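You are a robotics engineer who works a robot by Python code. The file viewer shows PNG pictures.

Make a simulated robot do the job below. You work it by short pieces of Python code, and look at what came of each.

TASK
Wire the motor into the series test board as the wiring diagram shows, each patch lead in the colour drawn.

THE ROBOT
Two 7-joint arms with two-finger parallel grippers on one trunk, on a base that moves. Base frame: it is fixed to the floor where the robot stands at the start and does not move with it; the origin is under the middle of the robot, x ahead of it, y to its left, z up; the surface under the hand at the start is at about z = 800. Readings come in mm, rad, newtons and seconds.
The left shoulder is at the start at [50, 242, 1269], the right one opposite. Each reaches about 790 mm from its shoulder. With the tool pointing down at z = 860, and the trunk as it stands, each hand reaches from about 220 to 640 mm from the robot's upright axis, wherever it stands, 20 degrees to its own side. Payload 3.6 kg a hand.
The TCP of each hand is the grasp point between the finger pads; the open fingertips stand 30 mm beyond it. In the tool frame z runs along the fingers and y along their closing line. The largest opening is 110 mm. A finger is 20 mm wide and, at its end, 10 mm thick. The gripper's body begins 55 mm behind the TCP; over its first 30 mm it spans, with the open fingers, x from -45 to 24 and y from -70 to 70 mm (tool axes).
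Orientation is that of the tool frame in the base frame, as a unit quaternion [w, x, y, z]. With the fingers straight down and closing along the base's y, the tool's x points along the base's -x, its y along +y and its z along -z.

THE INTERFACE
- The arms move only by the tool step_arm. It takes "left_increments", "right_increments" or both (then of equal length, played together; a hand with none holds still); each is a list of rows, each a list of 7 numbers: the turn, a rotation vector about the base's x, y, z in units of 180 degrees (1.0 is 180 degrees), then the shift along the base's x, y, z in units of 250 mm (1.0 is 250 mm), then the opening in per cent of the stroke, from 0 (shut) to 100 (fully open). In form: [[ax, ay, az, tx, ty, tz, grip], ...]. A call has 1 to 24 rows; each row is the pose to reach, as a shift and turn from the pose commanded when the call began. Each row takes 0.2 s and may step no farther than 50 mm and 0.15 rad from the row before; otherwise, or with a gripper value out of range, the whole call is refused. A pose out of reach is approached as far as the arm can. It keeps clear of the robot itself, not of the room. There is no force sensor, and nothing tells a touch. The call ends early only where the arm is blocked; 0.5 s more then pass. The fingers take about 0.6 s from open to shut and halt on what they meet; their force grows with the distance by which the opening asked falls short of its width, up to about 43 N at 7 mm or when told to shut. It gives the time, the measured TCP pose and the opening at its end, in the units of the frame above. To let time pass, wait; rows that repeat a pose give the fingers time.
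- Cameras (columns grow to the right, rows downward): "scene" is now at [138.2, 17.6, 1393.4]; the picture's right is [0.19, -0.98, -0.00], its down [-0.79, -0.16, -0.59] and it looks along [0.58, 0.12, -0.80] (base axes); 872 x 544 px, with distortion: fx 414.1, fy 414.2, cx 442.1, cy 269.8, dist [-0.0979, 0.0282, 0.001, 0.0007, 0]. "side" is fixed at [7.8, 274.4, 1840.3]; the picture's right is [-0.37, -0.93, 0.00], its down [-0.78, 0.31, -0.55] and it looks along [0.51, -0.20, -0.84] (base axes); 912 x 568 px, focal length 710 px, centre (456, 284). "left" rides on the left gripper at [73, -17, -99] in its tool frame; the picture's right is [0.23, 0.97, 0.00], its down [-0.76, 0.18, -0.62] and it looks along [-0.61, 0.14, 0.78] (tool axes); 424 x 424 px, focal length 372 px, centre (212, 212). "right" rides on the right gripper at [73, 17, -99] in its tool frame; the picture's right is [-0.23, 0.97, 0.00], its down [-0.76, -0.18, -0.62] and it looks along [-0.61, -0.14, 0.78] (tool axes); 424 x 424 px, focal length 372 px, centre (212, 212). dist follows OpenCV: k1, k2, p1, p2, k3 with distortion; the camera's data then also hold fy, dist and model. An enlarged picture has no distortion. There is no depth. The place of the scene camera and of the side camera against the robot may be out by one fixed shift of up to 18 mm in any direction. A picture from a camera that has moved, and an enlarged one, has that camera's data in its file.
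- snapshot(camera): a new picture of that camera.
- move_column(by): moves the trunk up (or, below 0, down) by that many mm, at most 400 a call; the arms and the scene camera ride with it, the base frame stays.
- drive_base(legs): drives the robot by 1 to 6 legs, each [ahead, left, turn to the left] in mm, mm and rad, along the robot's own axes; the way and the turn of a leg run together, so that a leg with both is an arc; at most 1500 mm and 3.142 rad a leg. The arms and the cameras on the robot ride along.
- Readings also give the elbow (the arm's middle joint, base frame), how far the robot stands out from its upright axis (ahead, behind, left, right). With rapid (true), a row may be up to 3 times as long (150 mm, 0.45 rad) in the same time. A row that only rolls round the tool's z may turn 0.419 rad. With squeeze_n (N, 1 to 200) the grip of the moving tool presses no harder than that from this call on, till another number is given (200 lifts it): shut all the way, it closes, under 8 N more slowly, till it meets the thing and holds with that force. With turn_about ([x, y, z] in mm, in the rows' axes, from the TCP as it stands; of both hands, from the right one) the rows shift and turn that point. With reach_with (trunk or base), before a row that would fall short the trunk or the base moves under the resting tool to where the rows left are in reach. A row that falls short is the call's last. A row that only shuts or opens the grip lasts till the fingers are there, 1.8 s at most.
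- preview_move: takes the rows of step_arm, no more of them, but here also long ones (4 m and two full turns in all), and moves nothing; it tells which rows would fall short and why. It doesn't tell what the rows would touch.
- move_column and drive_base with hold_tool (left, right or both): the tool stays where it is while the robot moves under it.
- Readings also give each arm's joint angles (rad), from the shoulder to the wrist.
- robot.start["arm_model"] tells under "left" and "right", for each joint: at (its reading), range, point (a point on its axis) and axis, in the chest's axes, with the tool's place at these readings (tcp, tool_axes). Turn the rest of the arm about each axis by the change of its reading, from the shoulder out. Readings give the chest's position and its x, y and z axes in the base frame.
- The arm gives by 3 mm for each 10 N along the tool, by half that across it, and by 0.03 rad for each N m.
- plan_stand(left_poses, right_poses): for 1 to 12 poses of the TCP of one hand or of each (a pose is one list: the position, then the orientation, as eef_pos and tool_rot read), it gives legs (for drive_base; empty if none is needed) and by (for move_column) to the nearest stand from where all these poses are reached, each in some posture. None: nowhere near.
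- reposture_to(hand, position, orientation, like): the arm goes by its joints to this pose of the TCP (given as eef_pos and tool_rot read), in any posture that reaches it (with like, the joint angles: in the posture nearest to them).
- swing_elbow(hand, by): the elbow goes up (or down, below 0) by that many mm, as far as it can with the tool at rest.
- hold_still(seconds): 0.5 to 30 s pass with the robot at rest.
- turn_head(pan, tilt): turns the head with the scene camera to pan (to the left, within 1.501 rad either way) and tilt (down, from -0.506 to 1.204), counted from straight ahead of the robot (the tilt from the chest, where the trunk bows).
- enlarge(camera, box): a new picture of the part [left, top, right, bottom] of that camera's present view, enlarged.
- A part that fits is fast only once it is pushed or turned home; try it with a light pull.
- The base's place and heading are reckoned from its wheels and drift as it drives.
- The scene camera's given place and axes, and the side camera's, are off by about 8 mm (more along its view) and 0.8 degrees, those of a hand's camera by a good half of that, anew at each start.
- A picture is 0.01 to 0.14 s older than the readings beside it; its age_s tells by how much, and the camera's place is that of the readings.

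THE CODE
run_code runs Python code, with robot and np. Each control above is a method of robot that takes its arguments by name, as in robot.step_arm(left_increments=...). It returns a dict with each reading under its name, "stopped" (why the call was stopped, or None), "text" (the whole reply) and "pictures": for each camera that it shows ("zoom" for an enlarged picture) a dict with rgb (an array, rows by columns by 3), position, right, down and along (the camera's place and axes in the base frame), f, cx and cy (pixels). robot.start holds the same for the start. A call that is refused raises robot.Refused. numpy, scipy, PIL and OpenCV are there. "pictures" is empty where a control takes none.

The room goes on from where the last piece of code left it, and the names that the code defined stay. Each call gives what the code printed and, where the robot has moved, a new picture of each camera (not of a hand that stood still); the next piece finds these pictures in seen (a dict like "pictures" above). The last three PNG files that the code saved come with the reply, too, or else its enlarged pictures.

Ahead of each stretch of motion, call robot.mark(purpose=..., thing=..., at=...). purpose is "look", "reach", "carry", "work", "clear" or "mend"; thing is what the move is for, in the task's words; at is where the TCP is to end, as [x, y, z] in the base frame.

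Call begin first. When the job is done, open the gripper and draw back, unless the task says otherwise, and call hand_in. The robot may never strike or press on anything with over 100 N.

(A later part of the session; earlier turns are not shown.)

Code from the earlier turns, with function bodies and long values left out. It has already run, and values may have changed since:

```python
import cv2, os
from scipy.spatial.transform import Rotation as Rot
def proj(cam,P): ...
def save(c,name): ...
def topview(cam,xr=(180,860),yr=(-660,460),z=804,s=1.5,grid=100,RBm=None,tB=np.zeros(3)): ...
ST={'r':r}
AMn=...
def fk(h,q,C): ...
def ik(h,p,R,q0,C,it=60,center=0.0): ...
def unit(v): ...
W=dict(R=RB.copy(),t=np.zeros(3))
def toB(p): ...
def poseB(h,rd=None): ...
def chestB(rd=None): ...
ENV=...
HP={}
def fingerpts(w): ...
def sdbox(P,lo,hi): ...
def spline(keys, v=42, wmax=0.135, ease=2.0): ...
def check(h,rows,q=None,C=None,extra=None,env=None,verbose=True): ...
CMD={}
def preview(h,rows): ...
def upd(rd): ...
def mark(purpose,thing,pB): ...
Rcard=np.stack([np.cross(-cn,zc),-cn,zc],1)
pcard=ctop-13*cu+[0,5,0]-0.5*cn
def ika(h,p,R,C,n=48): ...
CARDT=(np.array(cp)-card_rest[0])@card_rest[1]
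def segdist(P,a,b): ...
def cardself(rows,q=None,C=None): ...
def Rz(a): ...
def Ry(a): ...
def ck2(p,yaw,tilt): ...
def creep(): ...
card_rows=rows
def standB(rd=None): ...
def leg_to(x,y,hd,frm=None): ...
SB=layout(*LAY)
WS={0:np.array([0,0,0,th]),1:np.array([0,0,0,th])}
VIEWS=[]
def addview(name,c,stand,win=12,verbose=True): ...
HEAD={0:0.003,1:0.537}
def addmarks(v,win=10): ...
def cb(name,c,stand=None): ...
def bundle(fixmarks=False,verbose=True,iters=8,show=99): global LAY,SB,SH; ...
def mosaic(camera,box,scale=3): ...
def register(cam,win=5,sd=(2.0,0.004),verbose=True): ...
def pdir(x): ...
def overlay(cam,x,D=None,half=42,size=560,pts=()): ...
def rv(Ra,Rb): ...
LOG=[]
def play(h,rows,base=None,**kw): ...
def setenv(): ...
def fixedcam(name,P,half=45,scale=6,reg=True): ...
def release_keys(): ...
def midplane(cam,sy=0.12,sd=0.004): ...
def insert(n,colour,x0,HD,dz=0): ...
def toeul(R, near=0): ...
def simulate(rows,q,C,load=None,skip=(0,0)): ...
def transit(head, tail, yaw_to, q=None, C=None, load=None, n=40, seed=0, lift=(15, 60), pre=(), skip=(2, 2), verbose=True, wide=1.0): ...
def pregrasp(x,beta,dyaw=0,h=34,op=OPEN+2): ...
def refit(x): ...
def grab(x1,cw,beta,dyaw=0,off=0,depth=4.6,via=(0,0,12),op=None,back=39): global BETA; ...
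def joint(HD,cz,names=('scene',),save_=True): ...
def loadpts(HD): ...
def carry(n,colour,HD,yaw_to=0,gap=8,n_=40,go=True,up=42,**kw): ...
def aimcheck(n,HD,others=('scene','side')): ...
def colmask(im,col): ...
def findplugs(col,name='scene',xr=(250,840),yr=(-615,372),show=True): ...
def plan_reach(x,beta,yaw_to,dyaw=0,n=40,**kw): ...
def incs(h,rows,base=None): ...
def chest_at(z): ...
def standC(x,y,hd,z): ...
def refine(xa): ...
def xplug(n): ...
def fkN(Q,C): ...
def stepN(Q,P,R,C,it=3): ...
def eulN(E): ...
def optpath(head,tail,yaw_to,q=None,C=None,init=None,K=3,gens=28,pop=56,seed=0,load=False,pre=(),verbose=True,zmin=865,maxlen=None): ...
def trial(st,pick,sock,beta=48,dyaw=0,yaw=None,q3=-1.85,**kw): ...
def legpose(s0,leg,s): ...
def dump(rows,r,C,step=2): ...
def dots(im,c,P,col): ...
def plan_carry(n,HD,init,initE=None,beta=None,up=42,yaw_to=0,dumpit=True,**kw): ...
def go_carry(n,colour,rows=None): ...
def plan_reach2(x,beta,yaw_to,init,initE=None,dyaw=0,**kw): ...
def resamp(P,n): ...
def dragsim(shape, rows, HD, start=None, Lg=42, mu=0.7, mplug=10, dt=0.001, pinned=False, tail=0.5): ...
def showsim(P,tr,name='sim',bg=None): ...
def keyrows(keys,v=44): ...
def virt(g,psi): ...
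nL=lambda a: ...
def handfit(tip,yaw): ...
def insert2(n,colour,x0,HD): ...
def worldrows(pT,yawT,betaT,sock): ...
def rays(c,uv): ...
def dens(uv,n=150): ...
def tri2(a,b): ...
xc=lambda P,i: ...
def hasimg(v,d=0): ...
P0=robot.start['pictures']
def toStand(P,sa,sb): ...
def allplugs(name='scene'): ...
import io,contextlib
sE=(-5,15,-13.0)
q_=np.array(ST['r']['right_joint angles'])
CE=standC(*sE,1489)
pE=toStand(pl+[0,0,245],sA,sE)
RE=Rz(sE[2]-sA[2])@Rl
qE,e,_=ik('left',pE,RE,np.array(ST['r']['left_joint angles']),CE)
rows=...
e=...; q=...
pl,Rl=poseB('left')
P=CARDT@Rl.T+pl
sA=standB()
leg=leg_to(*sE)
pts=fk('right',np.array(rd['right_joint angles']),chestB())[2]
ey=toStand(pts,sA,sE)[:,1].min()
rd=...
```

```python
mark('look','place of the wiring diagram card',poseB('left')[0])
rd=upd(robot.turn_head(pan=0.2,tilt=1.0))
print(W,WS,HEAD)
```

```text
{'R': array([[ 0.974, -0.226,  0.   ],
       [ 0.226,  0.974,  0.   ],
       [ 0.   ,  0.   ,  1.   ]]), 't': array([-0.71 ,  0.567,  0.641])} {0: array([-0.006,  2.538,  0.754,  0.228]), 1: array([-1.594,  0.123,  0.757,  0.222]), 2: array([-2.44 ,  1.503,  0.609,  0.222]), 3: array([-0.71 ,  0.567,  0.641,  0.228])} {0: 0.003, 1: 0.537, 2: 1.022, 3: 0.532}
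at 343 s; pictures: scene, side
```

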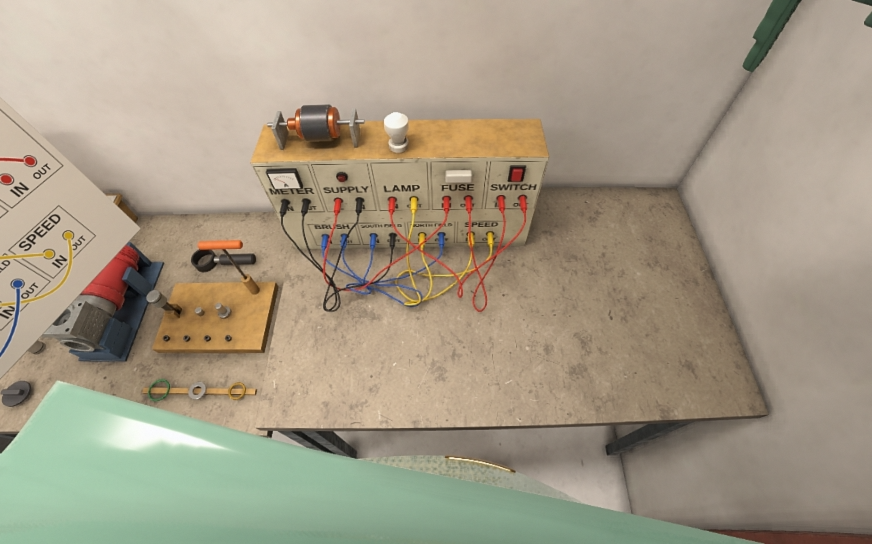

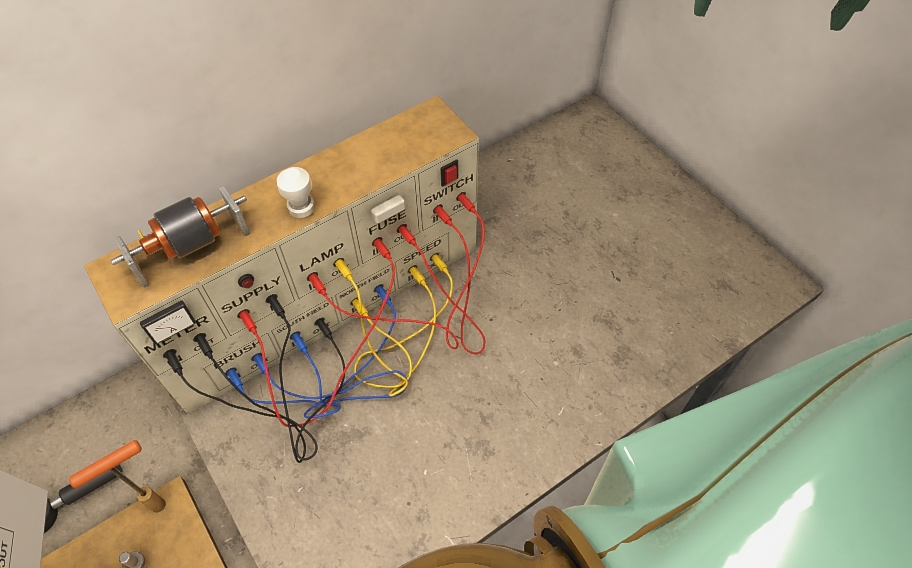

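```python
STAND=4;HEAD[4]=ST['r']['robot x, y, heading'][2];WS[4]=WS[3].copy()
sc=mosaic('scene',(240,140,720,430),2.5);addview('scene',sc,4,16);VIEWS[-1]['obs']={};addmarks(VIEWS[-1],14);bundle(fixmarks=True,show=1)
register(cb('scene',sc),6);print(standB())
pl,Rl=poseB('left');CMD['left']=(pl,Rl,0);print(pl)
keys=[(pl,Rl,0),ck2((352,410,1405),48,19),ck2((375,220,1390),28,13),ck2((402,20,1335),10,5),ck2((pcard[0]-85,pcard[1],1281),0,0)]
rows=spline(keys);print(len(rows));print(preview('left',rows))
```

```text
scene 4 0  
scene 4 marks 113 [1.9 5.5 0. ]
right [-3.41  0.65  0.54] [8.9 2.1 1.1] LAY [0.998, 93.2, 969.6145, 849.8465] W [-1.51  2.07  0.77 13.55]
scene 4 113 rms 0.09 [-0.   0.   0.1] [-0.3  0.  -0. ]
reg board 69 table 111 med 0.04 in 180 shift [-0.3 -0.1 -0.3] rot [ 0.1 -0.   0. ]
(np.float64(-1.9114382192310688), np.float64(18.903289037467868), np.float64(-12.57223732007048))
[ 292.085  602.166 1403.23 ]
20
every row is in reach
at 343 s; pictures: scene, side, 2022_zoom.png, 2023_zoom.png, 2024_zoom.png
```

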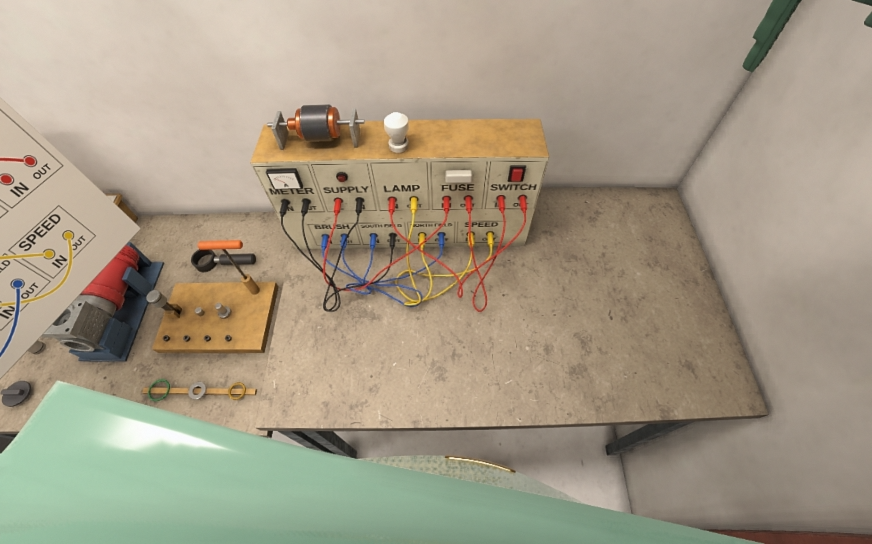

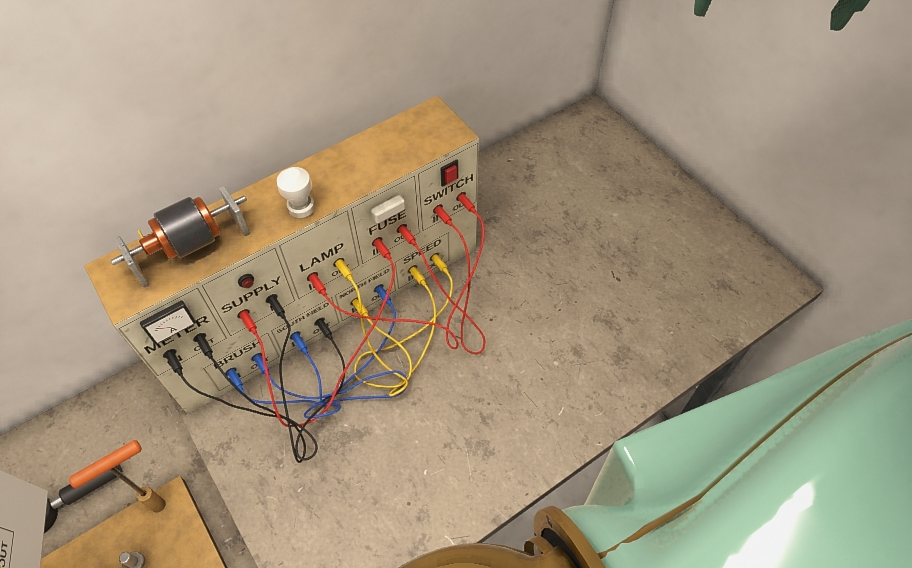

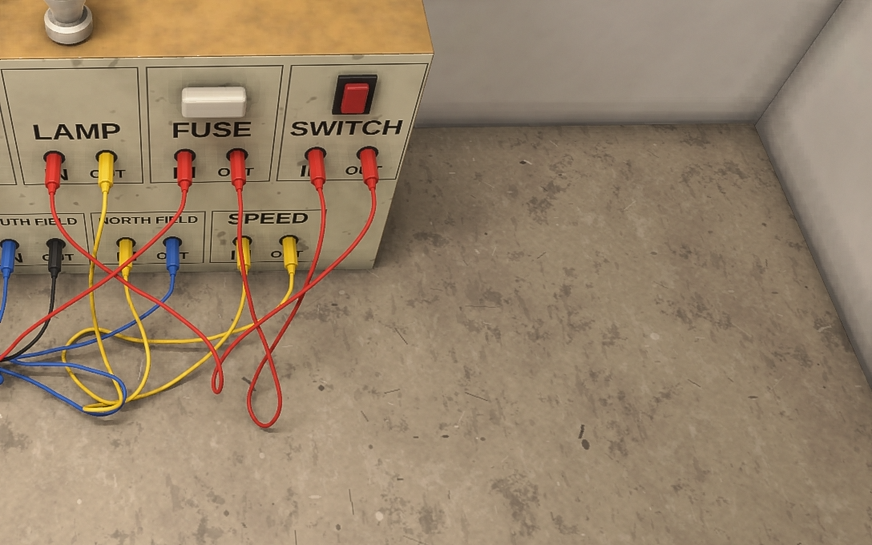

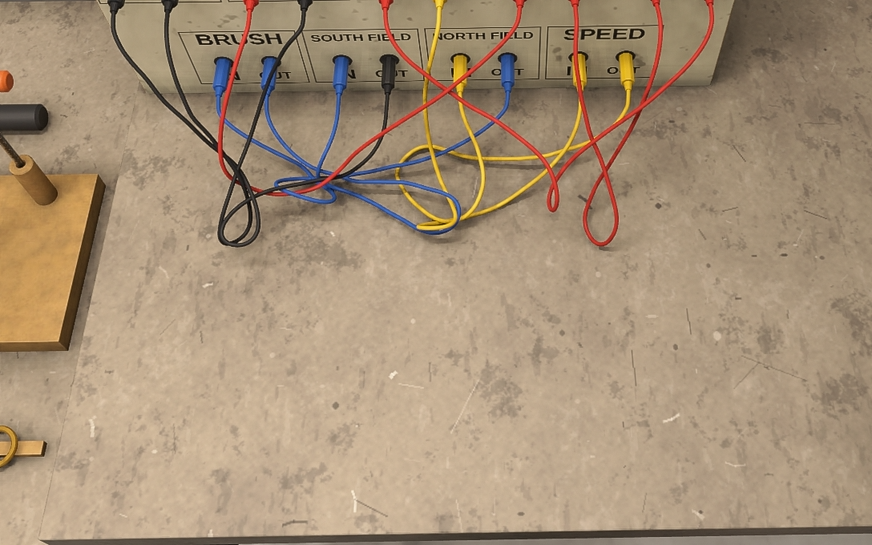

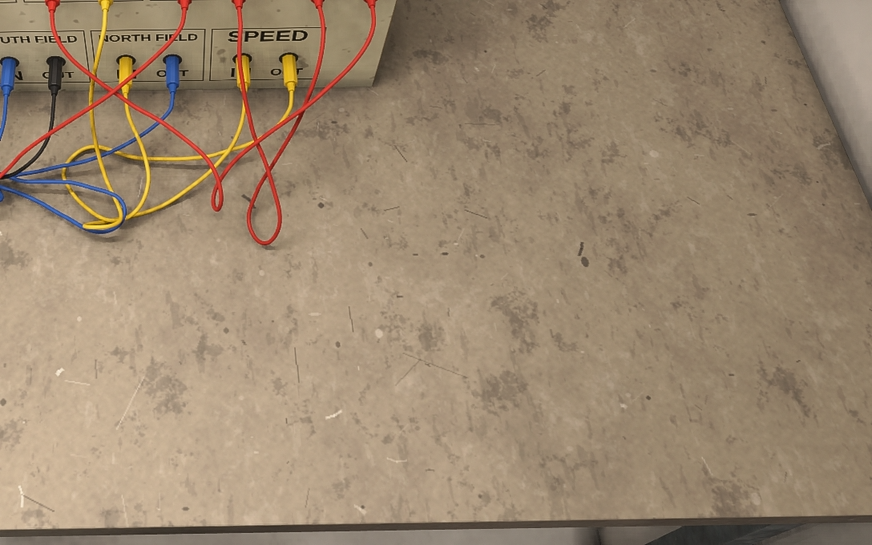

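```python
C=chestB();qr=np.array(ST['r']['right_joint angles']);pr,Rr=poseB('right');rp=np.vstack([v@Rr.T+pr for v in HP['right'].values()]+[fingerpts(110)@Rr.T+pr])
def audit(rows,C,rp=rp):
    for i,(p,R,g) in enumerate(rows):
        Q,EL,mg=ika('left',p,R,C,144);sel=(Q[:,5]<0)&(Q[:,4]>0)&(mg>0.12);P=CARDT@R.T+p;d=[]
        for q in Q[sel][::2]:
            pts=fk('left',q,C)[2];d.append([segdist(P,pts[1],pts[3])-65,segdist(P,pts[3],pts[5])-55,pts[3][2]])
        d=np.array(d);Pc=(P-C[:3,3])@C[:3,:3]
        if i%2==0 or i==len(rows)-1: print(i,p.round(),'arm worst',d[:,:2].min(0).round(),'elbow z',d[:,2].min().round(),d[:,2].max().round(),'trunk',sdbox(Pc,(-130,-200,-700),(170,200,300)).min().round(),'rhand',np.linalg.norm(P[:,None]-rp[None],axis=2).min().round(),'env',min((round(float(sdbox(P,*b).min())),n) for n,b in ENV.items()))
keys=[(pl,Rl,0),ck2((358,410,1405),48,19),ck2((388,220,1392),28,13),ck2((412,20,1338),10,5),ck2((pcard[0]-80,pcard[1],1281),0,0)]
rows=spline(keys);audit(rows,C);print(preview('left',rows))
C2=standC(*standB(),1269)
audit([ck2(pcard+[-80,0,9],0,0),ck2(pcard+[-25,0,0],0,0)],C2,rp-[0,0,220])
```

```text
0 [ 296.  593. 1403.] arm worst [84. 39.] elbow z 1394.0 1584.0 trunk 377.0 rhand 726.0 env (123, 'vise')
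2 [ 324.  525. 1405.] arm worst [64. 26.] elbow z 1397.0 1605.0 trunk 315.0 rhand 644.0 env (143, 'vise')
4 [ 349.  447. 1405.] arm worst [42.  4.] elbow z 1393.0 1613.0 trunk 247.0 rhand 547.0 env (78, 'armature')
6 [ 367.  367. 1404.] arm worst [ 31. -11.] elbow z 1393.0 1621.0 trunk 184.0 rhand 447.0 env (53, 'armature')
8 [ 379.  284. 1399.] arm worst [ 17. -23.] elbow z 1377.0 1627.0 trunk 128.0 rhand 346.0 env (63, 'armature')
10 [ 390.  203. 1390.] arm worst [ 11. -25.] elbow z 1359.0 1636.0 trunk 88.0 rhand 253.0 env (86, 'lamp')
12 [ 400.  123. 1372.] arm worst [ -3. -41.] elbow z 1324.0 1621.0 trunk 62.0 rhand 169.0 env (114, 'fuse')
14 [ 409.   44. 1346.] arm worst [  2. -42.] elbow z 1310.0 1581.0 trunk 53.0 rhand 103.0 env (120, 'switch')
16 [ 418.  -33. 1317.] arm worst [ 20. -16.] elbow z 1308.0 1539.0 trunk 64.0 rhand 91.0 env (115, 'hang_sw')
18 [ 425.  -97. 1286.] arm worst [55. 19.] elbow z 1315.0 1492.0 trunk 88.0 rhand 117.0 env (101, 'hang_sw')
19 [ 426. -106. 1281.] arm worst [61. 24.] elbow z 1317.0 1487.0 trunk 92.0 rhand 121.0 env (99, 'hang_li')
every row is in reach
0 [ 426. -106. 1061.] arm worst [41.  7.] elbow z 1076.0 1272.0 trunk 97.0 rhand 122.0 env (-3, 'clutter')
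1 [ 481. -106. 1052.] arm worst [83. 40.] elbow z 1108.0 1247.0 trunk 151.0 rhand 151.0 env (-1, 'clutter')
at 343 s; pictures: scene, side
```

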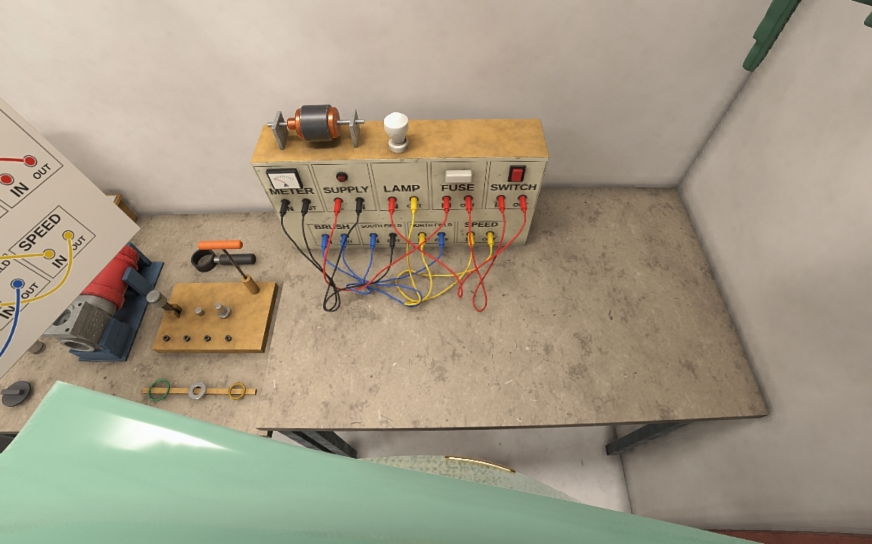

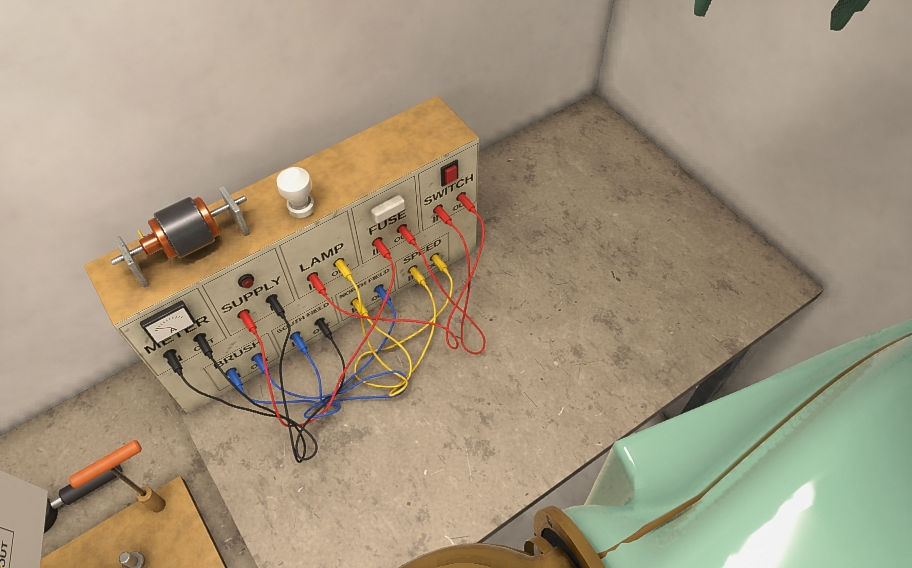

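```python
for i in(8,10,12,14,16):
    p,R,g=rows[i];Q,EL,mg=ika('left',p,R,C,72);sel=(Q[:,5]<0)&(Q[:,4]>0)&(mg>0.05);P=CARDT@R.T+p;d=[]
    for q in Q[sel]:
        pts=fk('left',q,C)[2];d.append((int(pts[3][2]),int(min(segdist(P,pts[1],pts[3])-65,segdist(P,pts[3],pts[5])-55))))
    print(i,sorted(set(d))[::2])
mark('carry','wiring diagram card back to its place',pcard+[-25,0,0])
play('left',rows[:9],base=(pl,Rl));print(ST['r']['chest position'])
```

```text
8 [(1368, -30), (1402, 0), (1440, 27), (1480, 54), (1501, 66), (1544, 88), (1586, 103), (1626, 104)]
10 [(1351, -31), (1384, -4), (1420, 22), (1460, 48), (1502, 72), (1544, 93), (1586, 104), (1626, 104)]
12 [(1317, -45), (1344, -22), (1375, 4), (1411, 31), (1450, 55), (1490, 77), (1532, 96), (1572, 104), (1611, 104), (1630, 104)]
14 [(1309, -41), (1333, -16), (1361, 9), (1394, 33), (1429, 57), (1467, 77), (1506, 96), (1544, 104), (1581, 104)]
16 [(1301, -16), (1317, -11), (1337, 4), (1362, 24), (1391, 44), (1422, 64), (1455, 82), (1489, 98), (1522, 104), (1554, 104)]
t 345.4 left at [ 379.8  285.2 1396.5] track [ 0.5  0.8 -2. ] [-7. -6.  1.] w 2.5 q [0.79, 1.68, -0.57, 2.17, 2.55, -1.57, 0.3] elbow [ 144.  554. 1521.]
[-5.3, 20.1, 1489.5]
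at 345 s; pictures: scene, left, side
```

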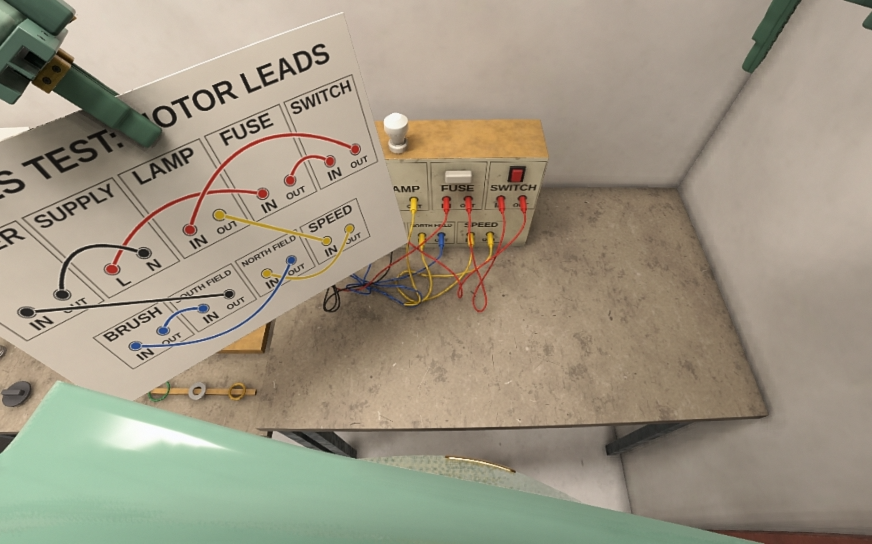

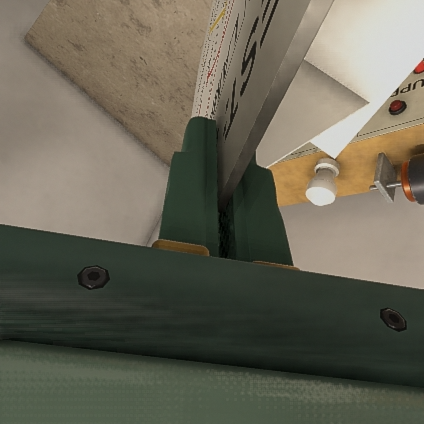

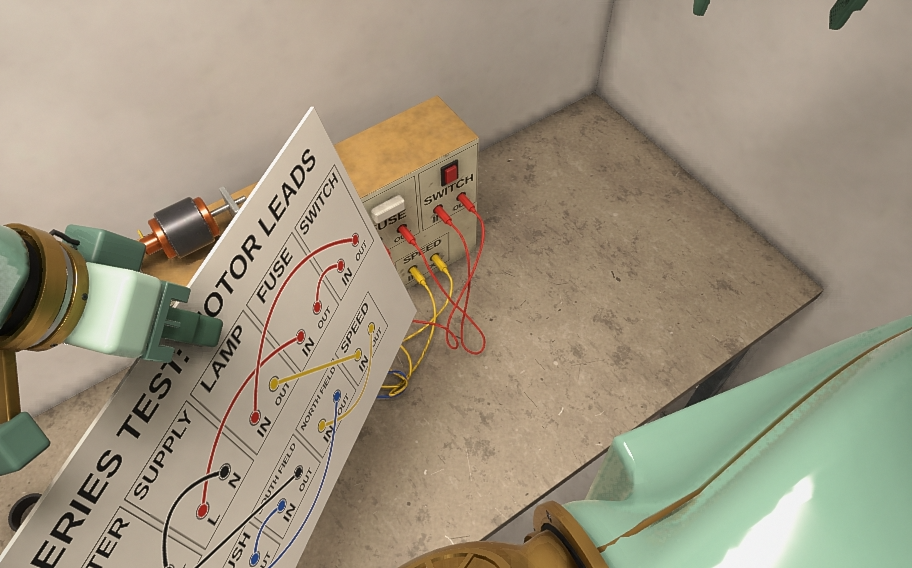

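```python
q=np.array(ST['r']['left_joint angles']);C=chestB()
for cen in(0,0.3):
    qq=q.copy();o=[]
    for p,R,g in rows[9:]:
        qq,e,pts=ik('left',p,R,qq,C,center=cen);P=CARDT@R.T+p;o.append((int(pts[3][2]),int(min(segdist(P,pts[1],pts[3])-65,segdist(P,pts[3],pts[5])-55)),int(e)))
    print(o)
pv=preview('left',rows[9:]);print(pv)
if 'every row' in pv and min(k[1] for k in o)>15: play('left',rows[9:]);creep()
```

```text
[(1463, 46, 0), (1427, 27, 0), (1407, 20, 0), (1391, 17, 0), (1377, 14, 0), (1366, 13, 0), (1358, 13, 0), (1352, 16, 0), (1349, 23, 0), (1350, 32, 0), (1351, 36, 0)]
[(1473, 52, 0), (1464, 51, 0), (1459, 54, 0), (1450, 56, 0), (1438, 55, 0), (1424, 54, 0), (1411, 51, 0), (1398, 49, 0), (1386, 49, 0), (1380, 52, 0), (1378, 53, 0)]
every row is in reach
t 348.6 left at [ 427.4 -105.  1279.5] track [ 1.1  1.3 -1.5] [ 4. -3.  3.] w 2.5 q [1.12, 0.14, -0.96, 1.22, 2.26, -2.03, 0.41] elbow [ 356.  209. 1366.]
card shift px 0 0 0.99 t 348.6
at 349 s; pictures: scene, left, side, 2033_zoom.png
```

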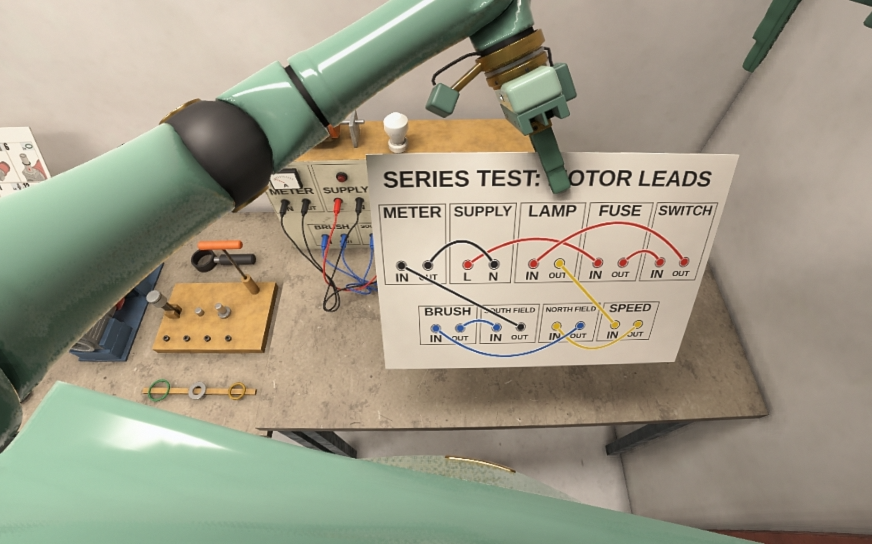

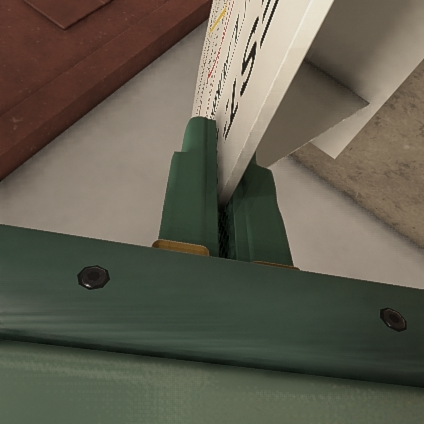

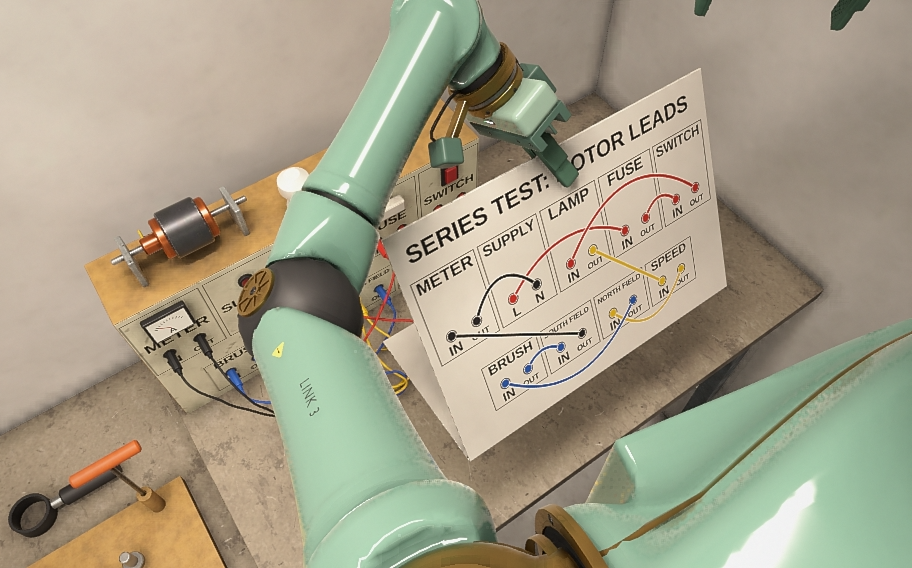

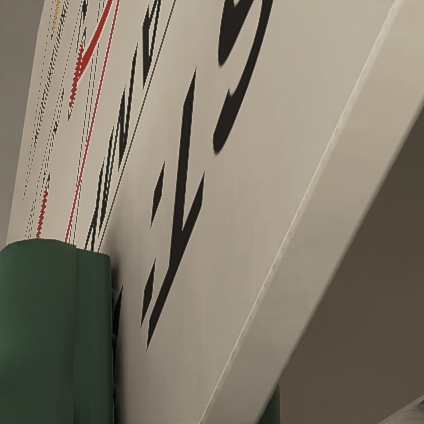

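```python
o_=np.array([361,98,801.]);eu=np.array([0,-1.,0]);ev=unit(np.array([150,0,263.]))
def rect(c,T,s=2):
    U,V=np.meshgrid(np.arange(0,420,1/s),np.arange(0,300,1/s));X=(o_+U[...,None]*eu+V[...,None]*ev)@T[0].T+T[1];uv=proj(c,X).astype(np.float32)-0.5
    return cv2.remap(cv2.cvtColor(c['rgb'],7),uv[...,0],uv[...,1],cv2.INTER_CUBIC).astype(np.float32)
I4=(np.eye(3),np.zeros(3));c0s=cb('side',P0['side'],0);c0c=cb('scene',P0['scene'],0);ref=rect(c0s,I4)
UV=[(u,v) for u in range(40,390,34) for v in (55,80,150,185,215) ]
def cardpts(cams,T):
    out={};ims=[rect(c,T) for c in cams]
    for u,v in UV:
        t=ref[2*v-36:2*v+36,2*u-36:2*u+36]
        if t.std()<12: continue
        A=np.zeros((3,3));b=np.zeros(3);n=0
        for c,im in zip(cams,ims):
            m=cv2.matchTemplate(im[2*v-60:2*v+60,2*u-60:2*u+60],t,cv2.TM_CCOEFF_NORMED);_,mv,_,(a,bb)=cv2.minMaxLoc(m)
            if mv<0.7 or min(a,bb)<1 or max(a,bb)>47: continue
            dx=a-24+0.5*(m[bb,a-1]-m[bb,a+1])/(m[bb,a-1]-2*mv+m[bb,a+1]);dy=bb-24+0.5*(m[bb-1,a]-m[bb+1,a])/(m[bb-1,a]-2*mv+m[bb+1,a])
            X=T[0]@(o_+(u+dx/2)*eu+(v+dy/2)*ev)+T[1];d=unit(X-c['position']);M=np.eye(3)-np.outer(d,d);A+=M;b+=M@X;n+=1
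        if n==2: out[u,v]=np.linalg.solve(A,b)
    return out
X0=cardpts([c0s,c0c],I4);print(len(X0),np.median([X0[k]-(o_+k[0]*eu+k[1]*ev) for k in X0],0).round(1))
def cardpose(T):
    cs=[cb('side',mosaic('side',(340,50,760,500),2)),cb('scene',mosaic('scene',(300,100,780,460),2))]
    for it in range(2):
        X1=cardpts(cs,T);ks=[k for k in X1 if k in X0];A=np.array([X0[k] for k in ks]);B_=np.array([X1[k] for k in ks]);w=np.ones(len(ks))
        for j in range(4):
            a=np.average(A,0,w);b=np.average(B_,0,w);R=Rot.align_vectors(B_-b,A-a,w)[0].as_matrix();e=np.linalg.norm((A-a)@R.T+b-B_,axis=1);w=1/(1+(e/1.0)**2)
        T=(R,b-R@a)
    F=np.array([[361,98,800],[361,-321,800],[553,98,800],[553,-321,800],[511,-111,1064.]])
    print(len(ks),'med %.2f'%np.median(e),'turn deg',np.degrees(Rot.from_matrix(R).as_rotvec()).round(2),'corner shifts',(F@R.T+T[1]-F).round(1).tolist());return T
def handT():
    p,R=poseB('left');Rm=R@Rcard.T;return Rm,p-Rm@pcard
Th=handT();print('by hand',(Th[0]@np.array([457,-111,800.])+Th[1]-[457,-111,800]).round(1),np.degrees(Rot.from_matrix(Th[0]).as_rotvec()).round(2));Tc=cardpose(Th);save(np.zeros((8,8,3),np.uint8),'z')
```

```text
53 [-0.6  0.5  1.4]
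by hand [-78.2   2.  227.8] [ 0.2  -0.16  0.2 ]
52 med 0.47 turn deg [ 0.04 -0.13  0.03] corner shifts [[-78.1, 1.6, 228.4], [-77.9, 1.6, 228.1], [-78.1, 1.7, 228.8], [-77.9, 1.7, 228.5], [-78.6, 1.5, 228.6]]
at 349 s; pictures: z.png
```

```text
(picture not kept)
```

```python
rd=upd(robot.move_column(by=-215));print(rd['stopped'],poseB('left')[0],np.round(rd['left_joint angles'],2),toB(rd['left_elbow']).round(),poseB('right')[0],toB(rd['right_elbow']).round(),rd['chest position'])
Th=handT();print('by hand',(Th[0]@np.array([457,-111,800.])+Th[1]-[457,-111,800]).round(1),np.degrees(Rot.from_matrix(Th[0]).as_rotvec()).round(2));Tc=cardpose(Th);save(mosaic('side',(300,280,520,500),4)['rgb'],'z')
```

```text
None [ 425.663 -104.994 1065.53 ] [ 1.26  0.26 -1.16  1.38  2.31 -1.81  0.38] [ 389.  231. 1169.] [ 359.026 -282.525 1229.23 ] [ 146. -474. 1388.] [18.8, 19.7, 1276.4]
by hand [-80.9   2.5  14. ] [0.29 0.07 0.12]
53 med 0.81 turn deg [-0.27  0.26 -0.07] corner shifts [[-81.0, 0.8, 15.5], [-81.6, 0.8, 17.5], [-81.1, 0.5, 14.6], [-81.6, 0.6, 16.6], [-80.1, 1.9, 15.8]]
at 352 s; pictures: scene, right, left, side, z.png
```

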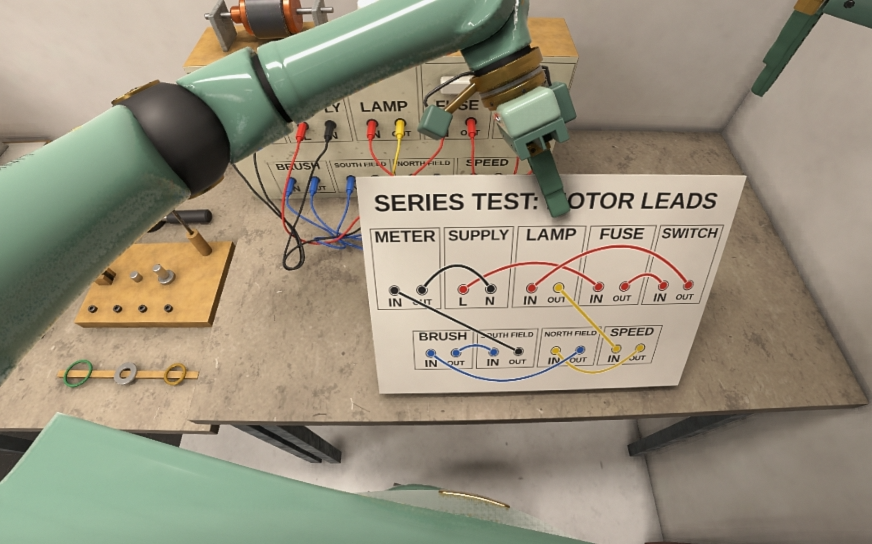

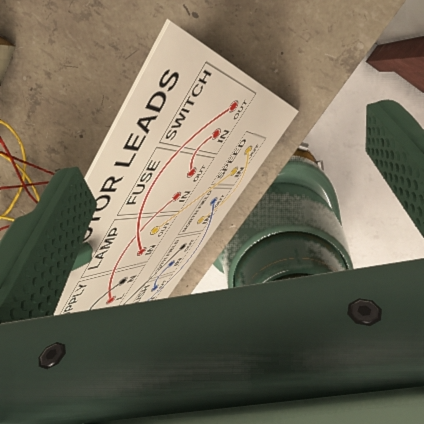

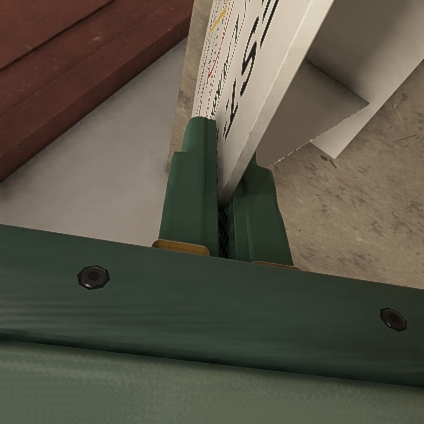

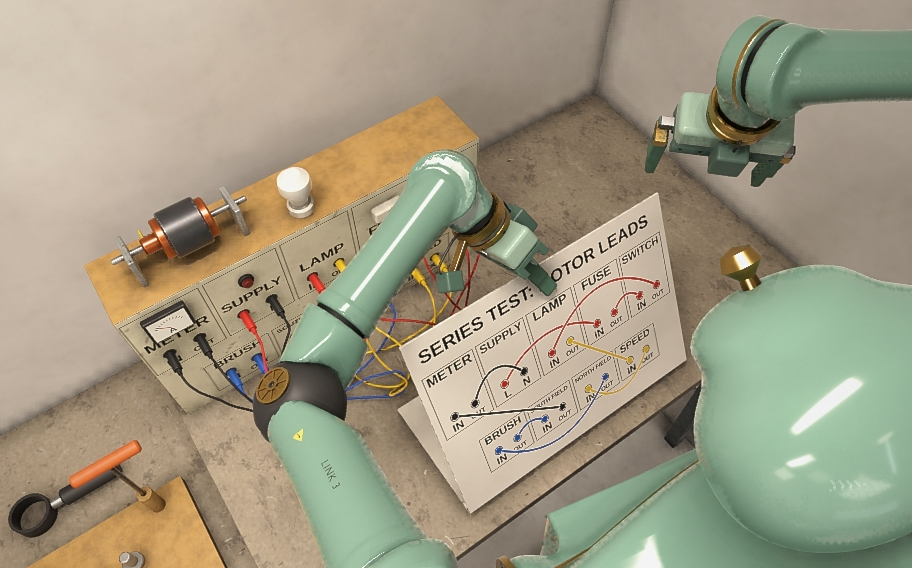

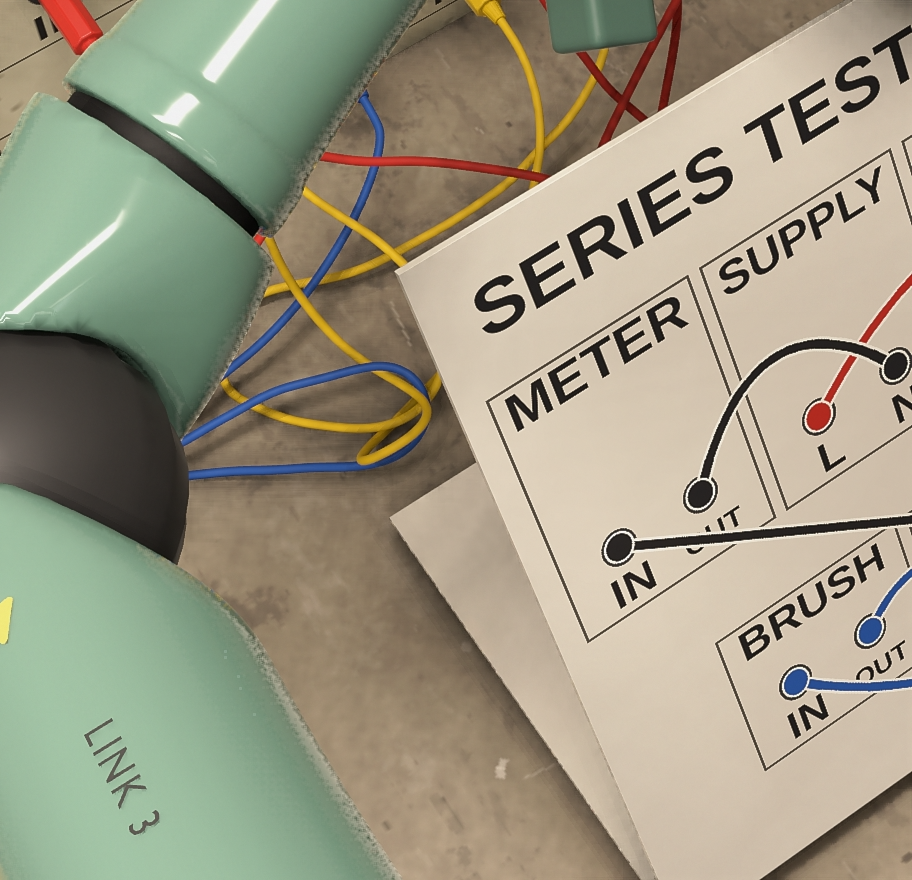

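```python
pl,Rl=poseB('left');CMD['left']=(pl,Rl,0)
keys=[(pl,Rl,0),(pl+[7,-1,-14.2],Rl,0,0.5),(pl+[54,-1,-14.4],Rl,0,0.6)]
rows=spline(keys,v=20);print([ (k[0]-pl).round(1).tolist() for k in rows]);pv=preview('left',rows);print(pv);check('left',rows)
mark('carry','wiring diagram card back to its place',rows[-1][0])
if 'every row' in pv and play('left',rows,base=(pl,Rl)):
    Th=handT();print('by hand',(Th[0]@np.array([457,-111,800.])+Th[1]-[457,-111,800]).round(1),np.degrees(Rot.from_matrix(Th[0]).as_rotvec()).round(2));Tc=cardpose(Th);creep();save(mosaic('side',(300,280,520,500),4)['rgb'],'z')
```

```text
[[0.6, -0.2, -2.6], [3.1, -0.7, -10.2], [8.5, -1.0, -14.2], [16.3, -1.0, -14.3], [26.7, -1.0, -14.4], [39.7, -1.0, -14.4], [50.2, -1.0, -14.4], [54.0, -1.0, -14.4]]
every row is in reach
8 rows; ik err 0.0 q end [ 1.29  0.16 -1.14  1.05  2.35 -1.9   0.21] margin [1.67 0.56 1.4  1.02 0.52 0.96 2.63] elbow [ 390.  202. 1177.] 
   {'body': (71.3, 'fuse', 7), 'cam': (127.8, 'hang_li', 7), 'finger': (89.0, 'hang_sw', 7), 'upper': (189.2, 'hang_supL', 2), 'fore': (80.4, 'lamp', 7)}
t 353.7 left at [ 479.5 -106.  1052.2] track [-0.1 -0.   1.1] [-4.  8.  1.] w 2.5 q [1.3, 0.16, -1.14, 1.05, 2.36, -1.9, 0.21] elbow [ 391.  205. 1178.]
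by hand [-29.1   0.4   1.1] [0.06 0.54 0.2 ]
53 med 0.53 turn deg [-0.26  0.73 -0.03] corner shifts [[-29.7, 0.1, 2.9], [-29.9, 0.1, 4.8], [-29.7, 0.0, 0.5], [-29.9, 0.0, 2.4], [-26.4, 1.3, 1.9]]
card shift px -1 0 0.99 t 353.7
at 354 s; pictures: scene, left, side, z.png
```

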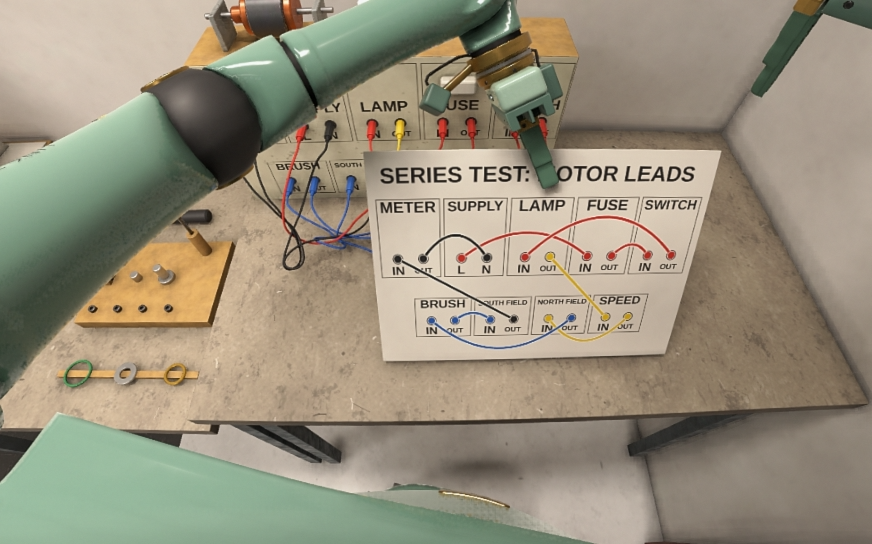

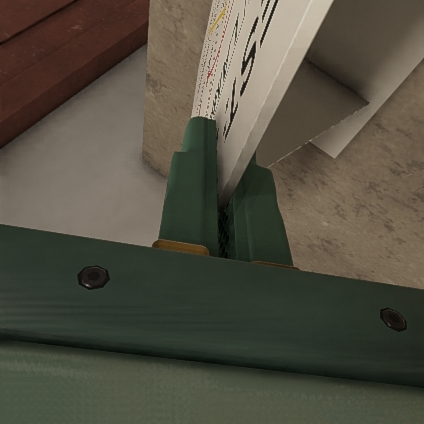

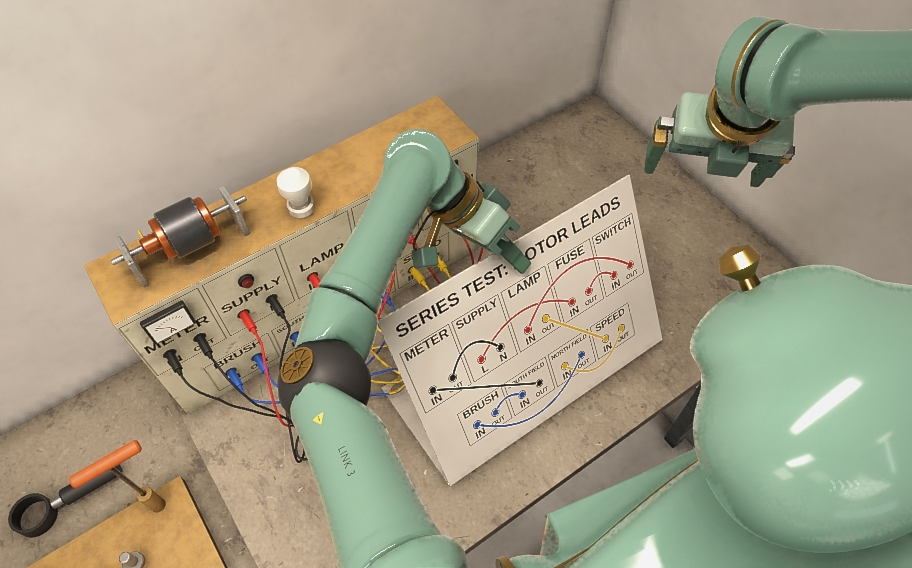

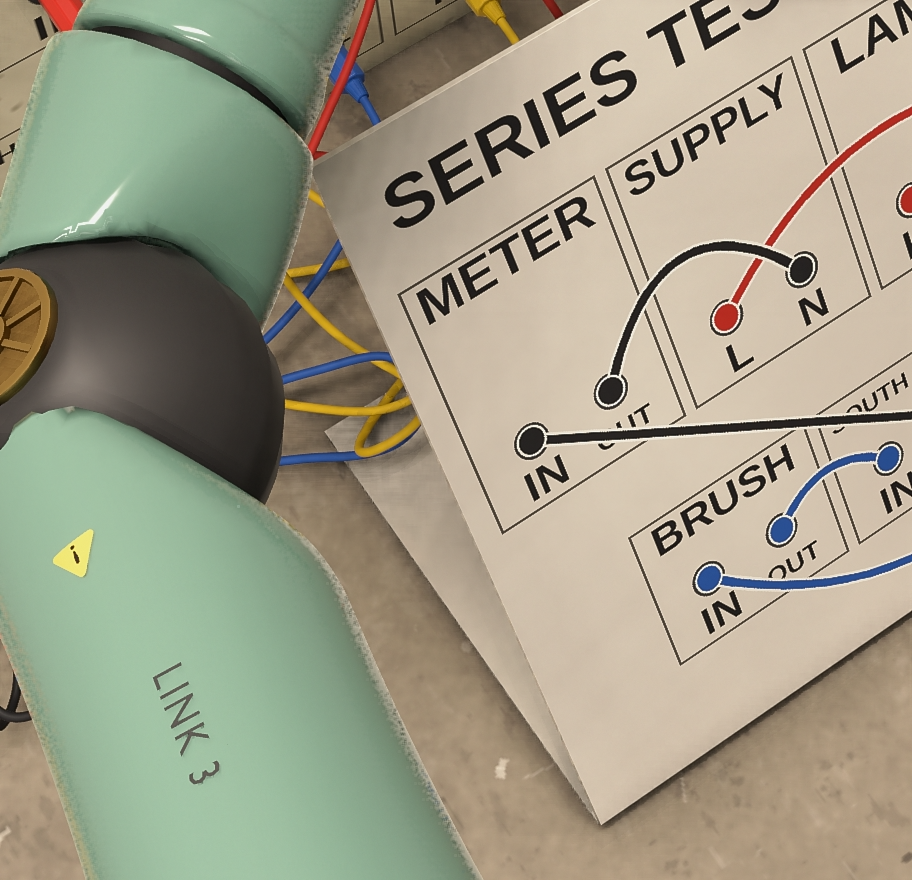

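```python
pc,Rc,_=CMD['left'];p1=pc+[13,0,-1.0];R1=Ry(-0.3)@Rc
rows=[(pc+[5,0,-0.3],Rc,0),(pc+[11,0,-0.8],R1,0),(p1,R1,0)]
ret=[(p1,R1,36)]+spline([(p1,R1,36),(p1+62*unit(np.array([0.47,0.2,0.86])),R1,45,0.6),(np.array([490,10,1185.]),Ry(-10)@R1,80),(np.array([400,240,1230.]),Rz(20)@Ry(-20)@R1,100)])
check('left',rows+ret);pv=preview('left',rows+ret);print(pv,len(ret))
Pc=(CARDT@R1.T+p1);lean=lambda P:(P-p1)@np.array([0.869,0,-0.495]);up=lambda P:(P-p1)@np.array([0.495,0,0.869])
for p,R,g in ret[:7]:
    f=fingerpts(g*1.1)@R.T+p;b=f[up(f)<20];print(p.round(),round(g),'finger gap to card plane',np.abs(lean(b)).min().round(1) if len(b) else 'above')
if 'every row' in pv:
    mark('carry','wiring diagram card back to its place',p1)
    if play('left',rows):
        mark('clear','wiring diagram card',ret[-1][0]);play('left',ret)
```

```text
18 rows; ik err 0.1 q end [ 1.37  1.41 -0.81  2.14  2.7  -1.96  0.51] margin [1.52 0.49 1.43 0.37 0.16 0.71 2.42] elbow [ 234.  525. 1274.] 
   {'body': (53.8, 'switch', 5), 'cam': (103.9, 'lamp', 7), 'finger': (60.1, 'hang_sw', 3), 'upper': (192.9, 'armature', 8), 'fore': (65.6, 'lamp', 5)}
every row is in reach 15
[ 493. -106. 1050.] 36 finger gap to card plane 19.7
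[ 498. -106. 1055.] 36 finger gap to card plane 18.0
[ 510. -104. 1070.] 38 finger gap to card plane 15.6
[ 520.  -98. 1091.] 42 finger gap to card plane 19.8
[ 521.  -87. 1115.] 48 finger gap to card plane above
[ 513.  -59. 1143.] 60 finger gap to card plane above
[ 501.  -22. 1169.] 72 finger gap to card plane above
t 354.6 left at [ 491.7 -106.9 1052.4] track [-0.9 -0.9  2.3] [-7. 14.  2.] w 2.5 q [1.31, 0.13, -1.13, 0.96, 2.37, -1.93, 0.17] elbow [ 393.  192. 1185.]
t 358.2 left at [ 399.2  239.3 1229.9] track [-0.8 -0.7 -0.1] [-12.  -3.  -3.] w 109.7 q [1.46, 1.43, -0.91, 2.15, 2.69, -1.92, 0.48] elbow [ 232.  524. 1278.]
at 358 s; pictures: scene, left, side
```

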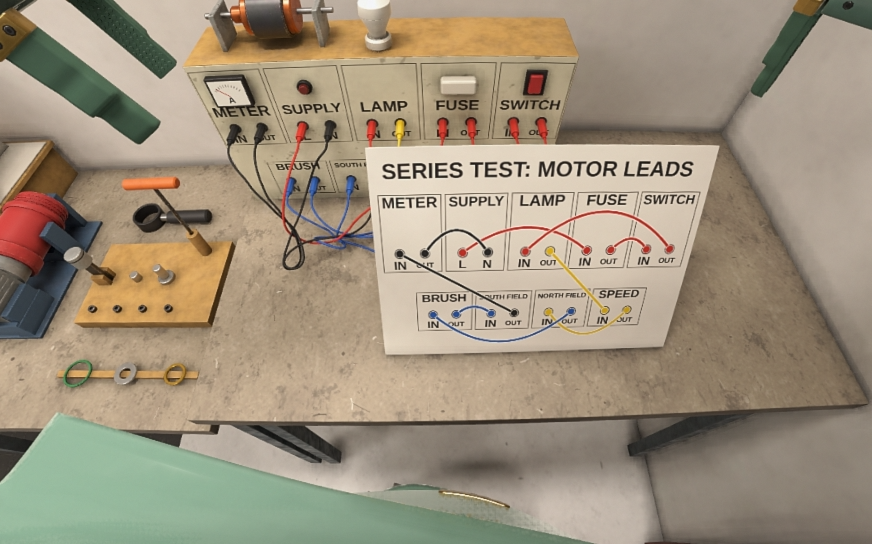

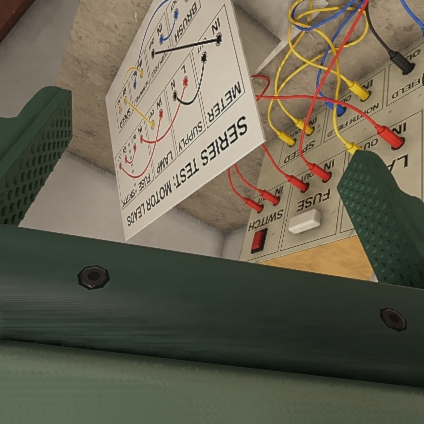

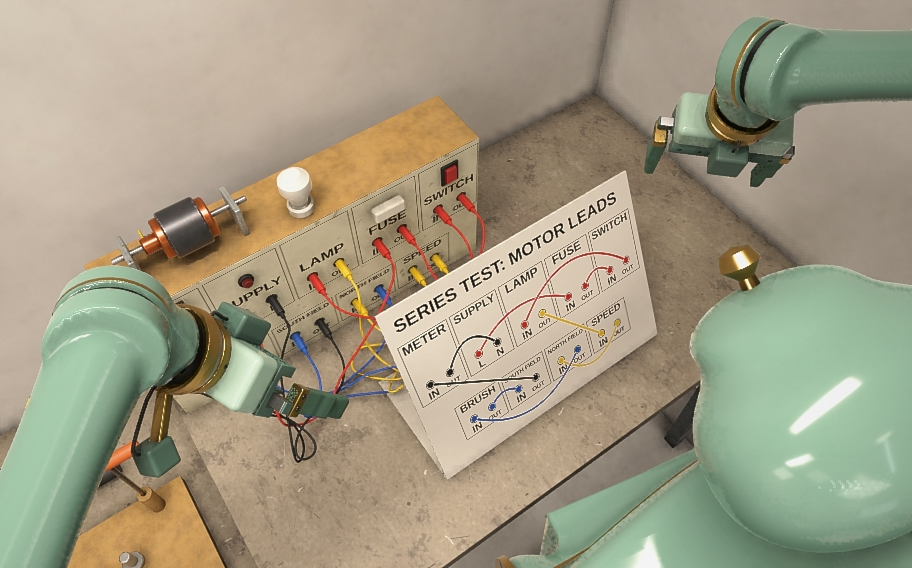

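```python
Tc=cardpose((np.eye(3),np.array([-18,0,0.])))
tiles=[]
for n in SB:
    name='scene' if SB[n][1]>160 else 'side'
    with contextlib.redirect_stdout(io.StringIO()): c=fixedcam(name,SB[n]-[18,0,0],half=40,reg=False)
    t=np.ascontiguousarray(overlay(c,np.r_[SB[n]+[18.8,0,0],0,0,0],half=36,size=280));cv2.putText(t,n,(4,272),0,0.6,(255,255,0),2);tiles.append(t)
save(np.vstack([np.hstack(tiles[i:i+6]) for i in range(0,18,6)]),'all')
now=robot.snapshot(camera='side')['pictures']['side']['rgb'];old=P0['side']['rgb']
crop=lambda im,b,s:cv2.resize(im[b[1]:b[3],b[0]:b[2]],None,fx=s,fy=s,interpolation=cv2.INTER_CUBIC)
save(np.hstack([crop(old,(360,140,490,240),5),crop(now,(360,140,490,240),5)]),'a')
cn=cb('scene',robot.snapshot(camera='scene')['pictures']['scene'])
save(np.hstack([topview(c,(240,800),(330,800),z=815,s=1.4,RBm=np.eye(3)) for c in(c0c,cn)]),'b')
```

```text
52 med 0.45 turn deg [-0.2   0.08  0.3 ] corner shifts [[-19.2, -2.2, 0.5], [-17.0, -2.1, 1.9], [-19.2, -1.1, 0.2], [-17.0, -1.1, 1.7], [-17.7, -0.5, 1.0]]
at 358 s; pictures: all.png, a.png, b.png
```

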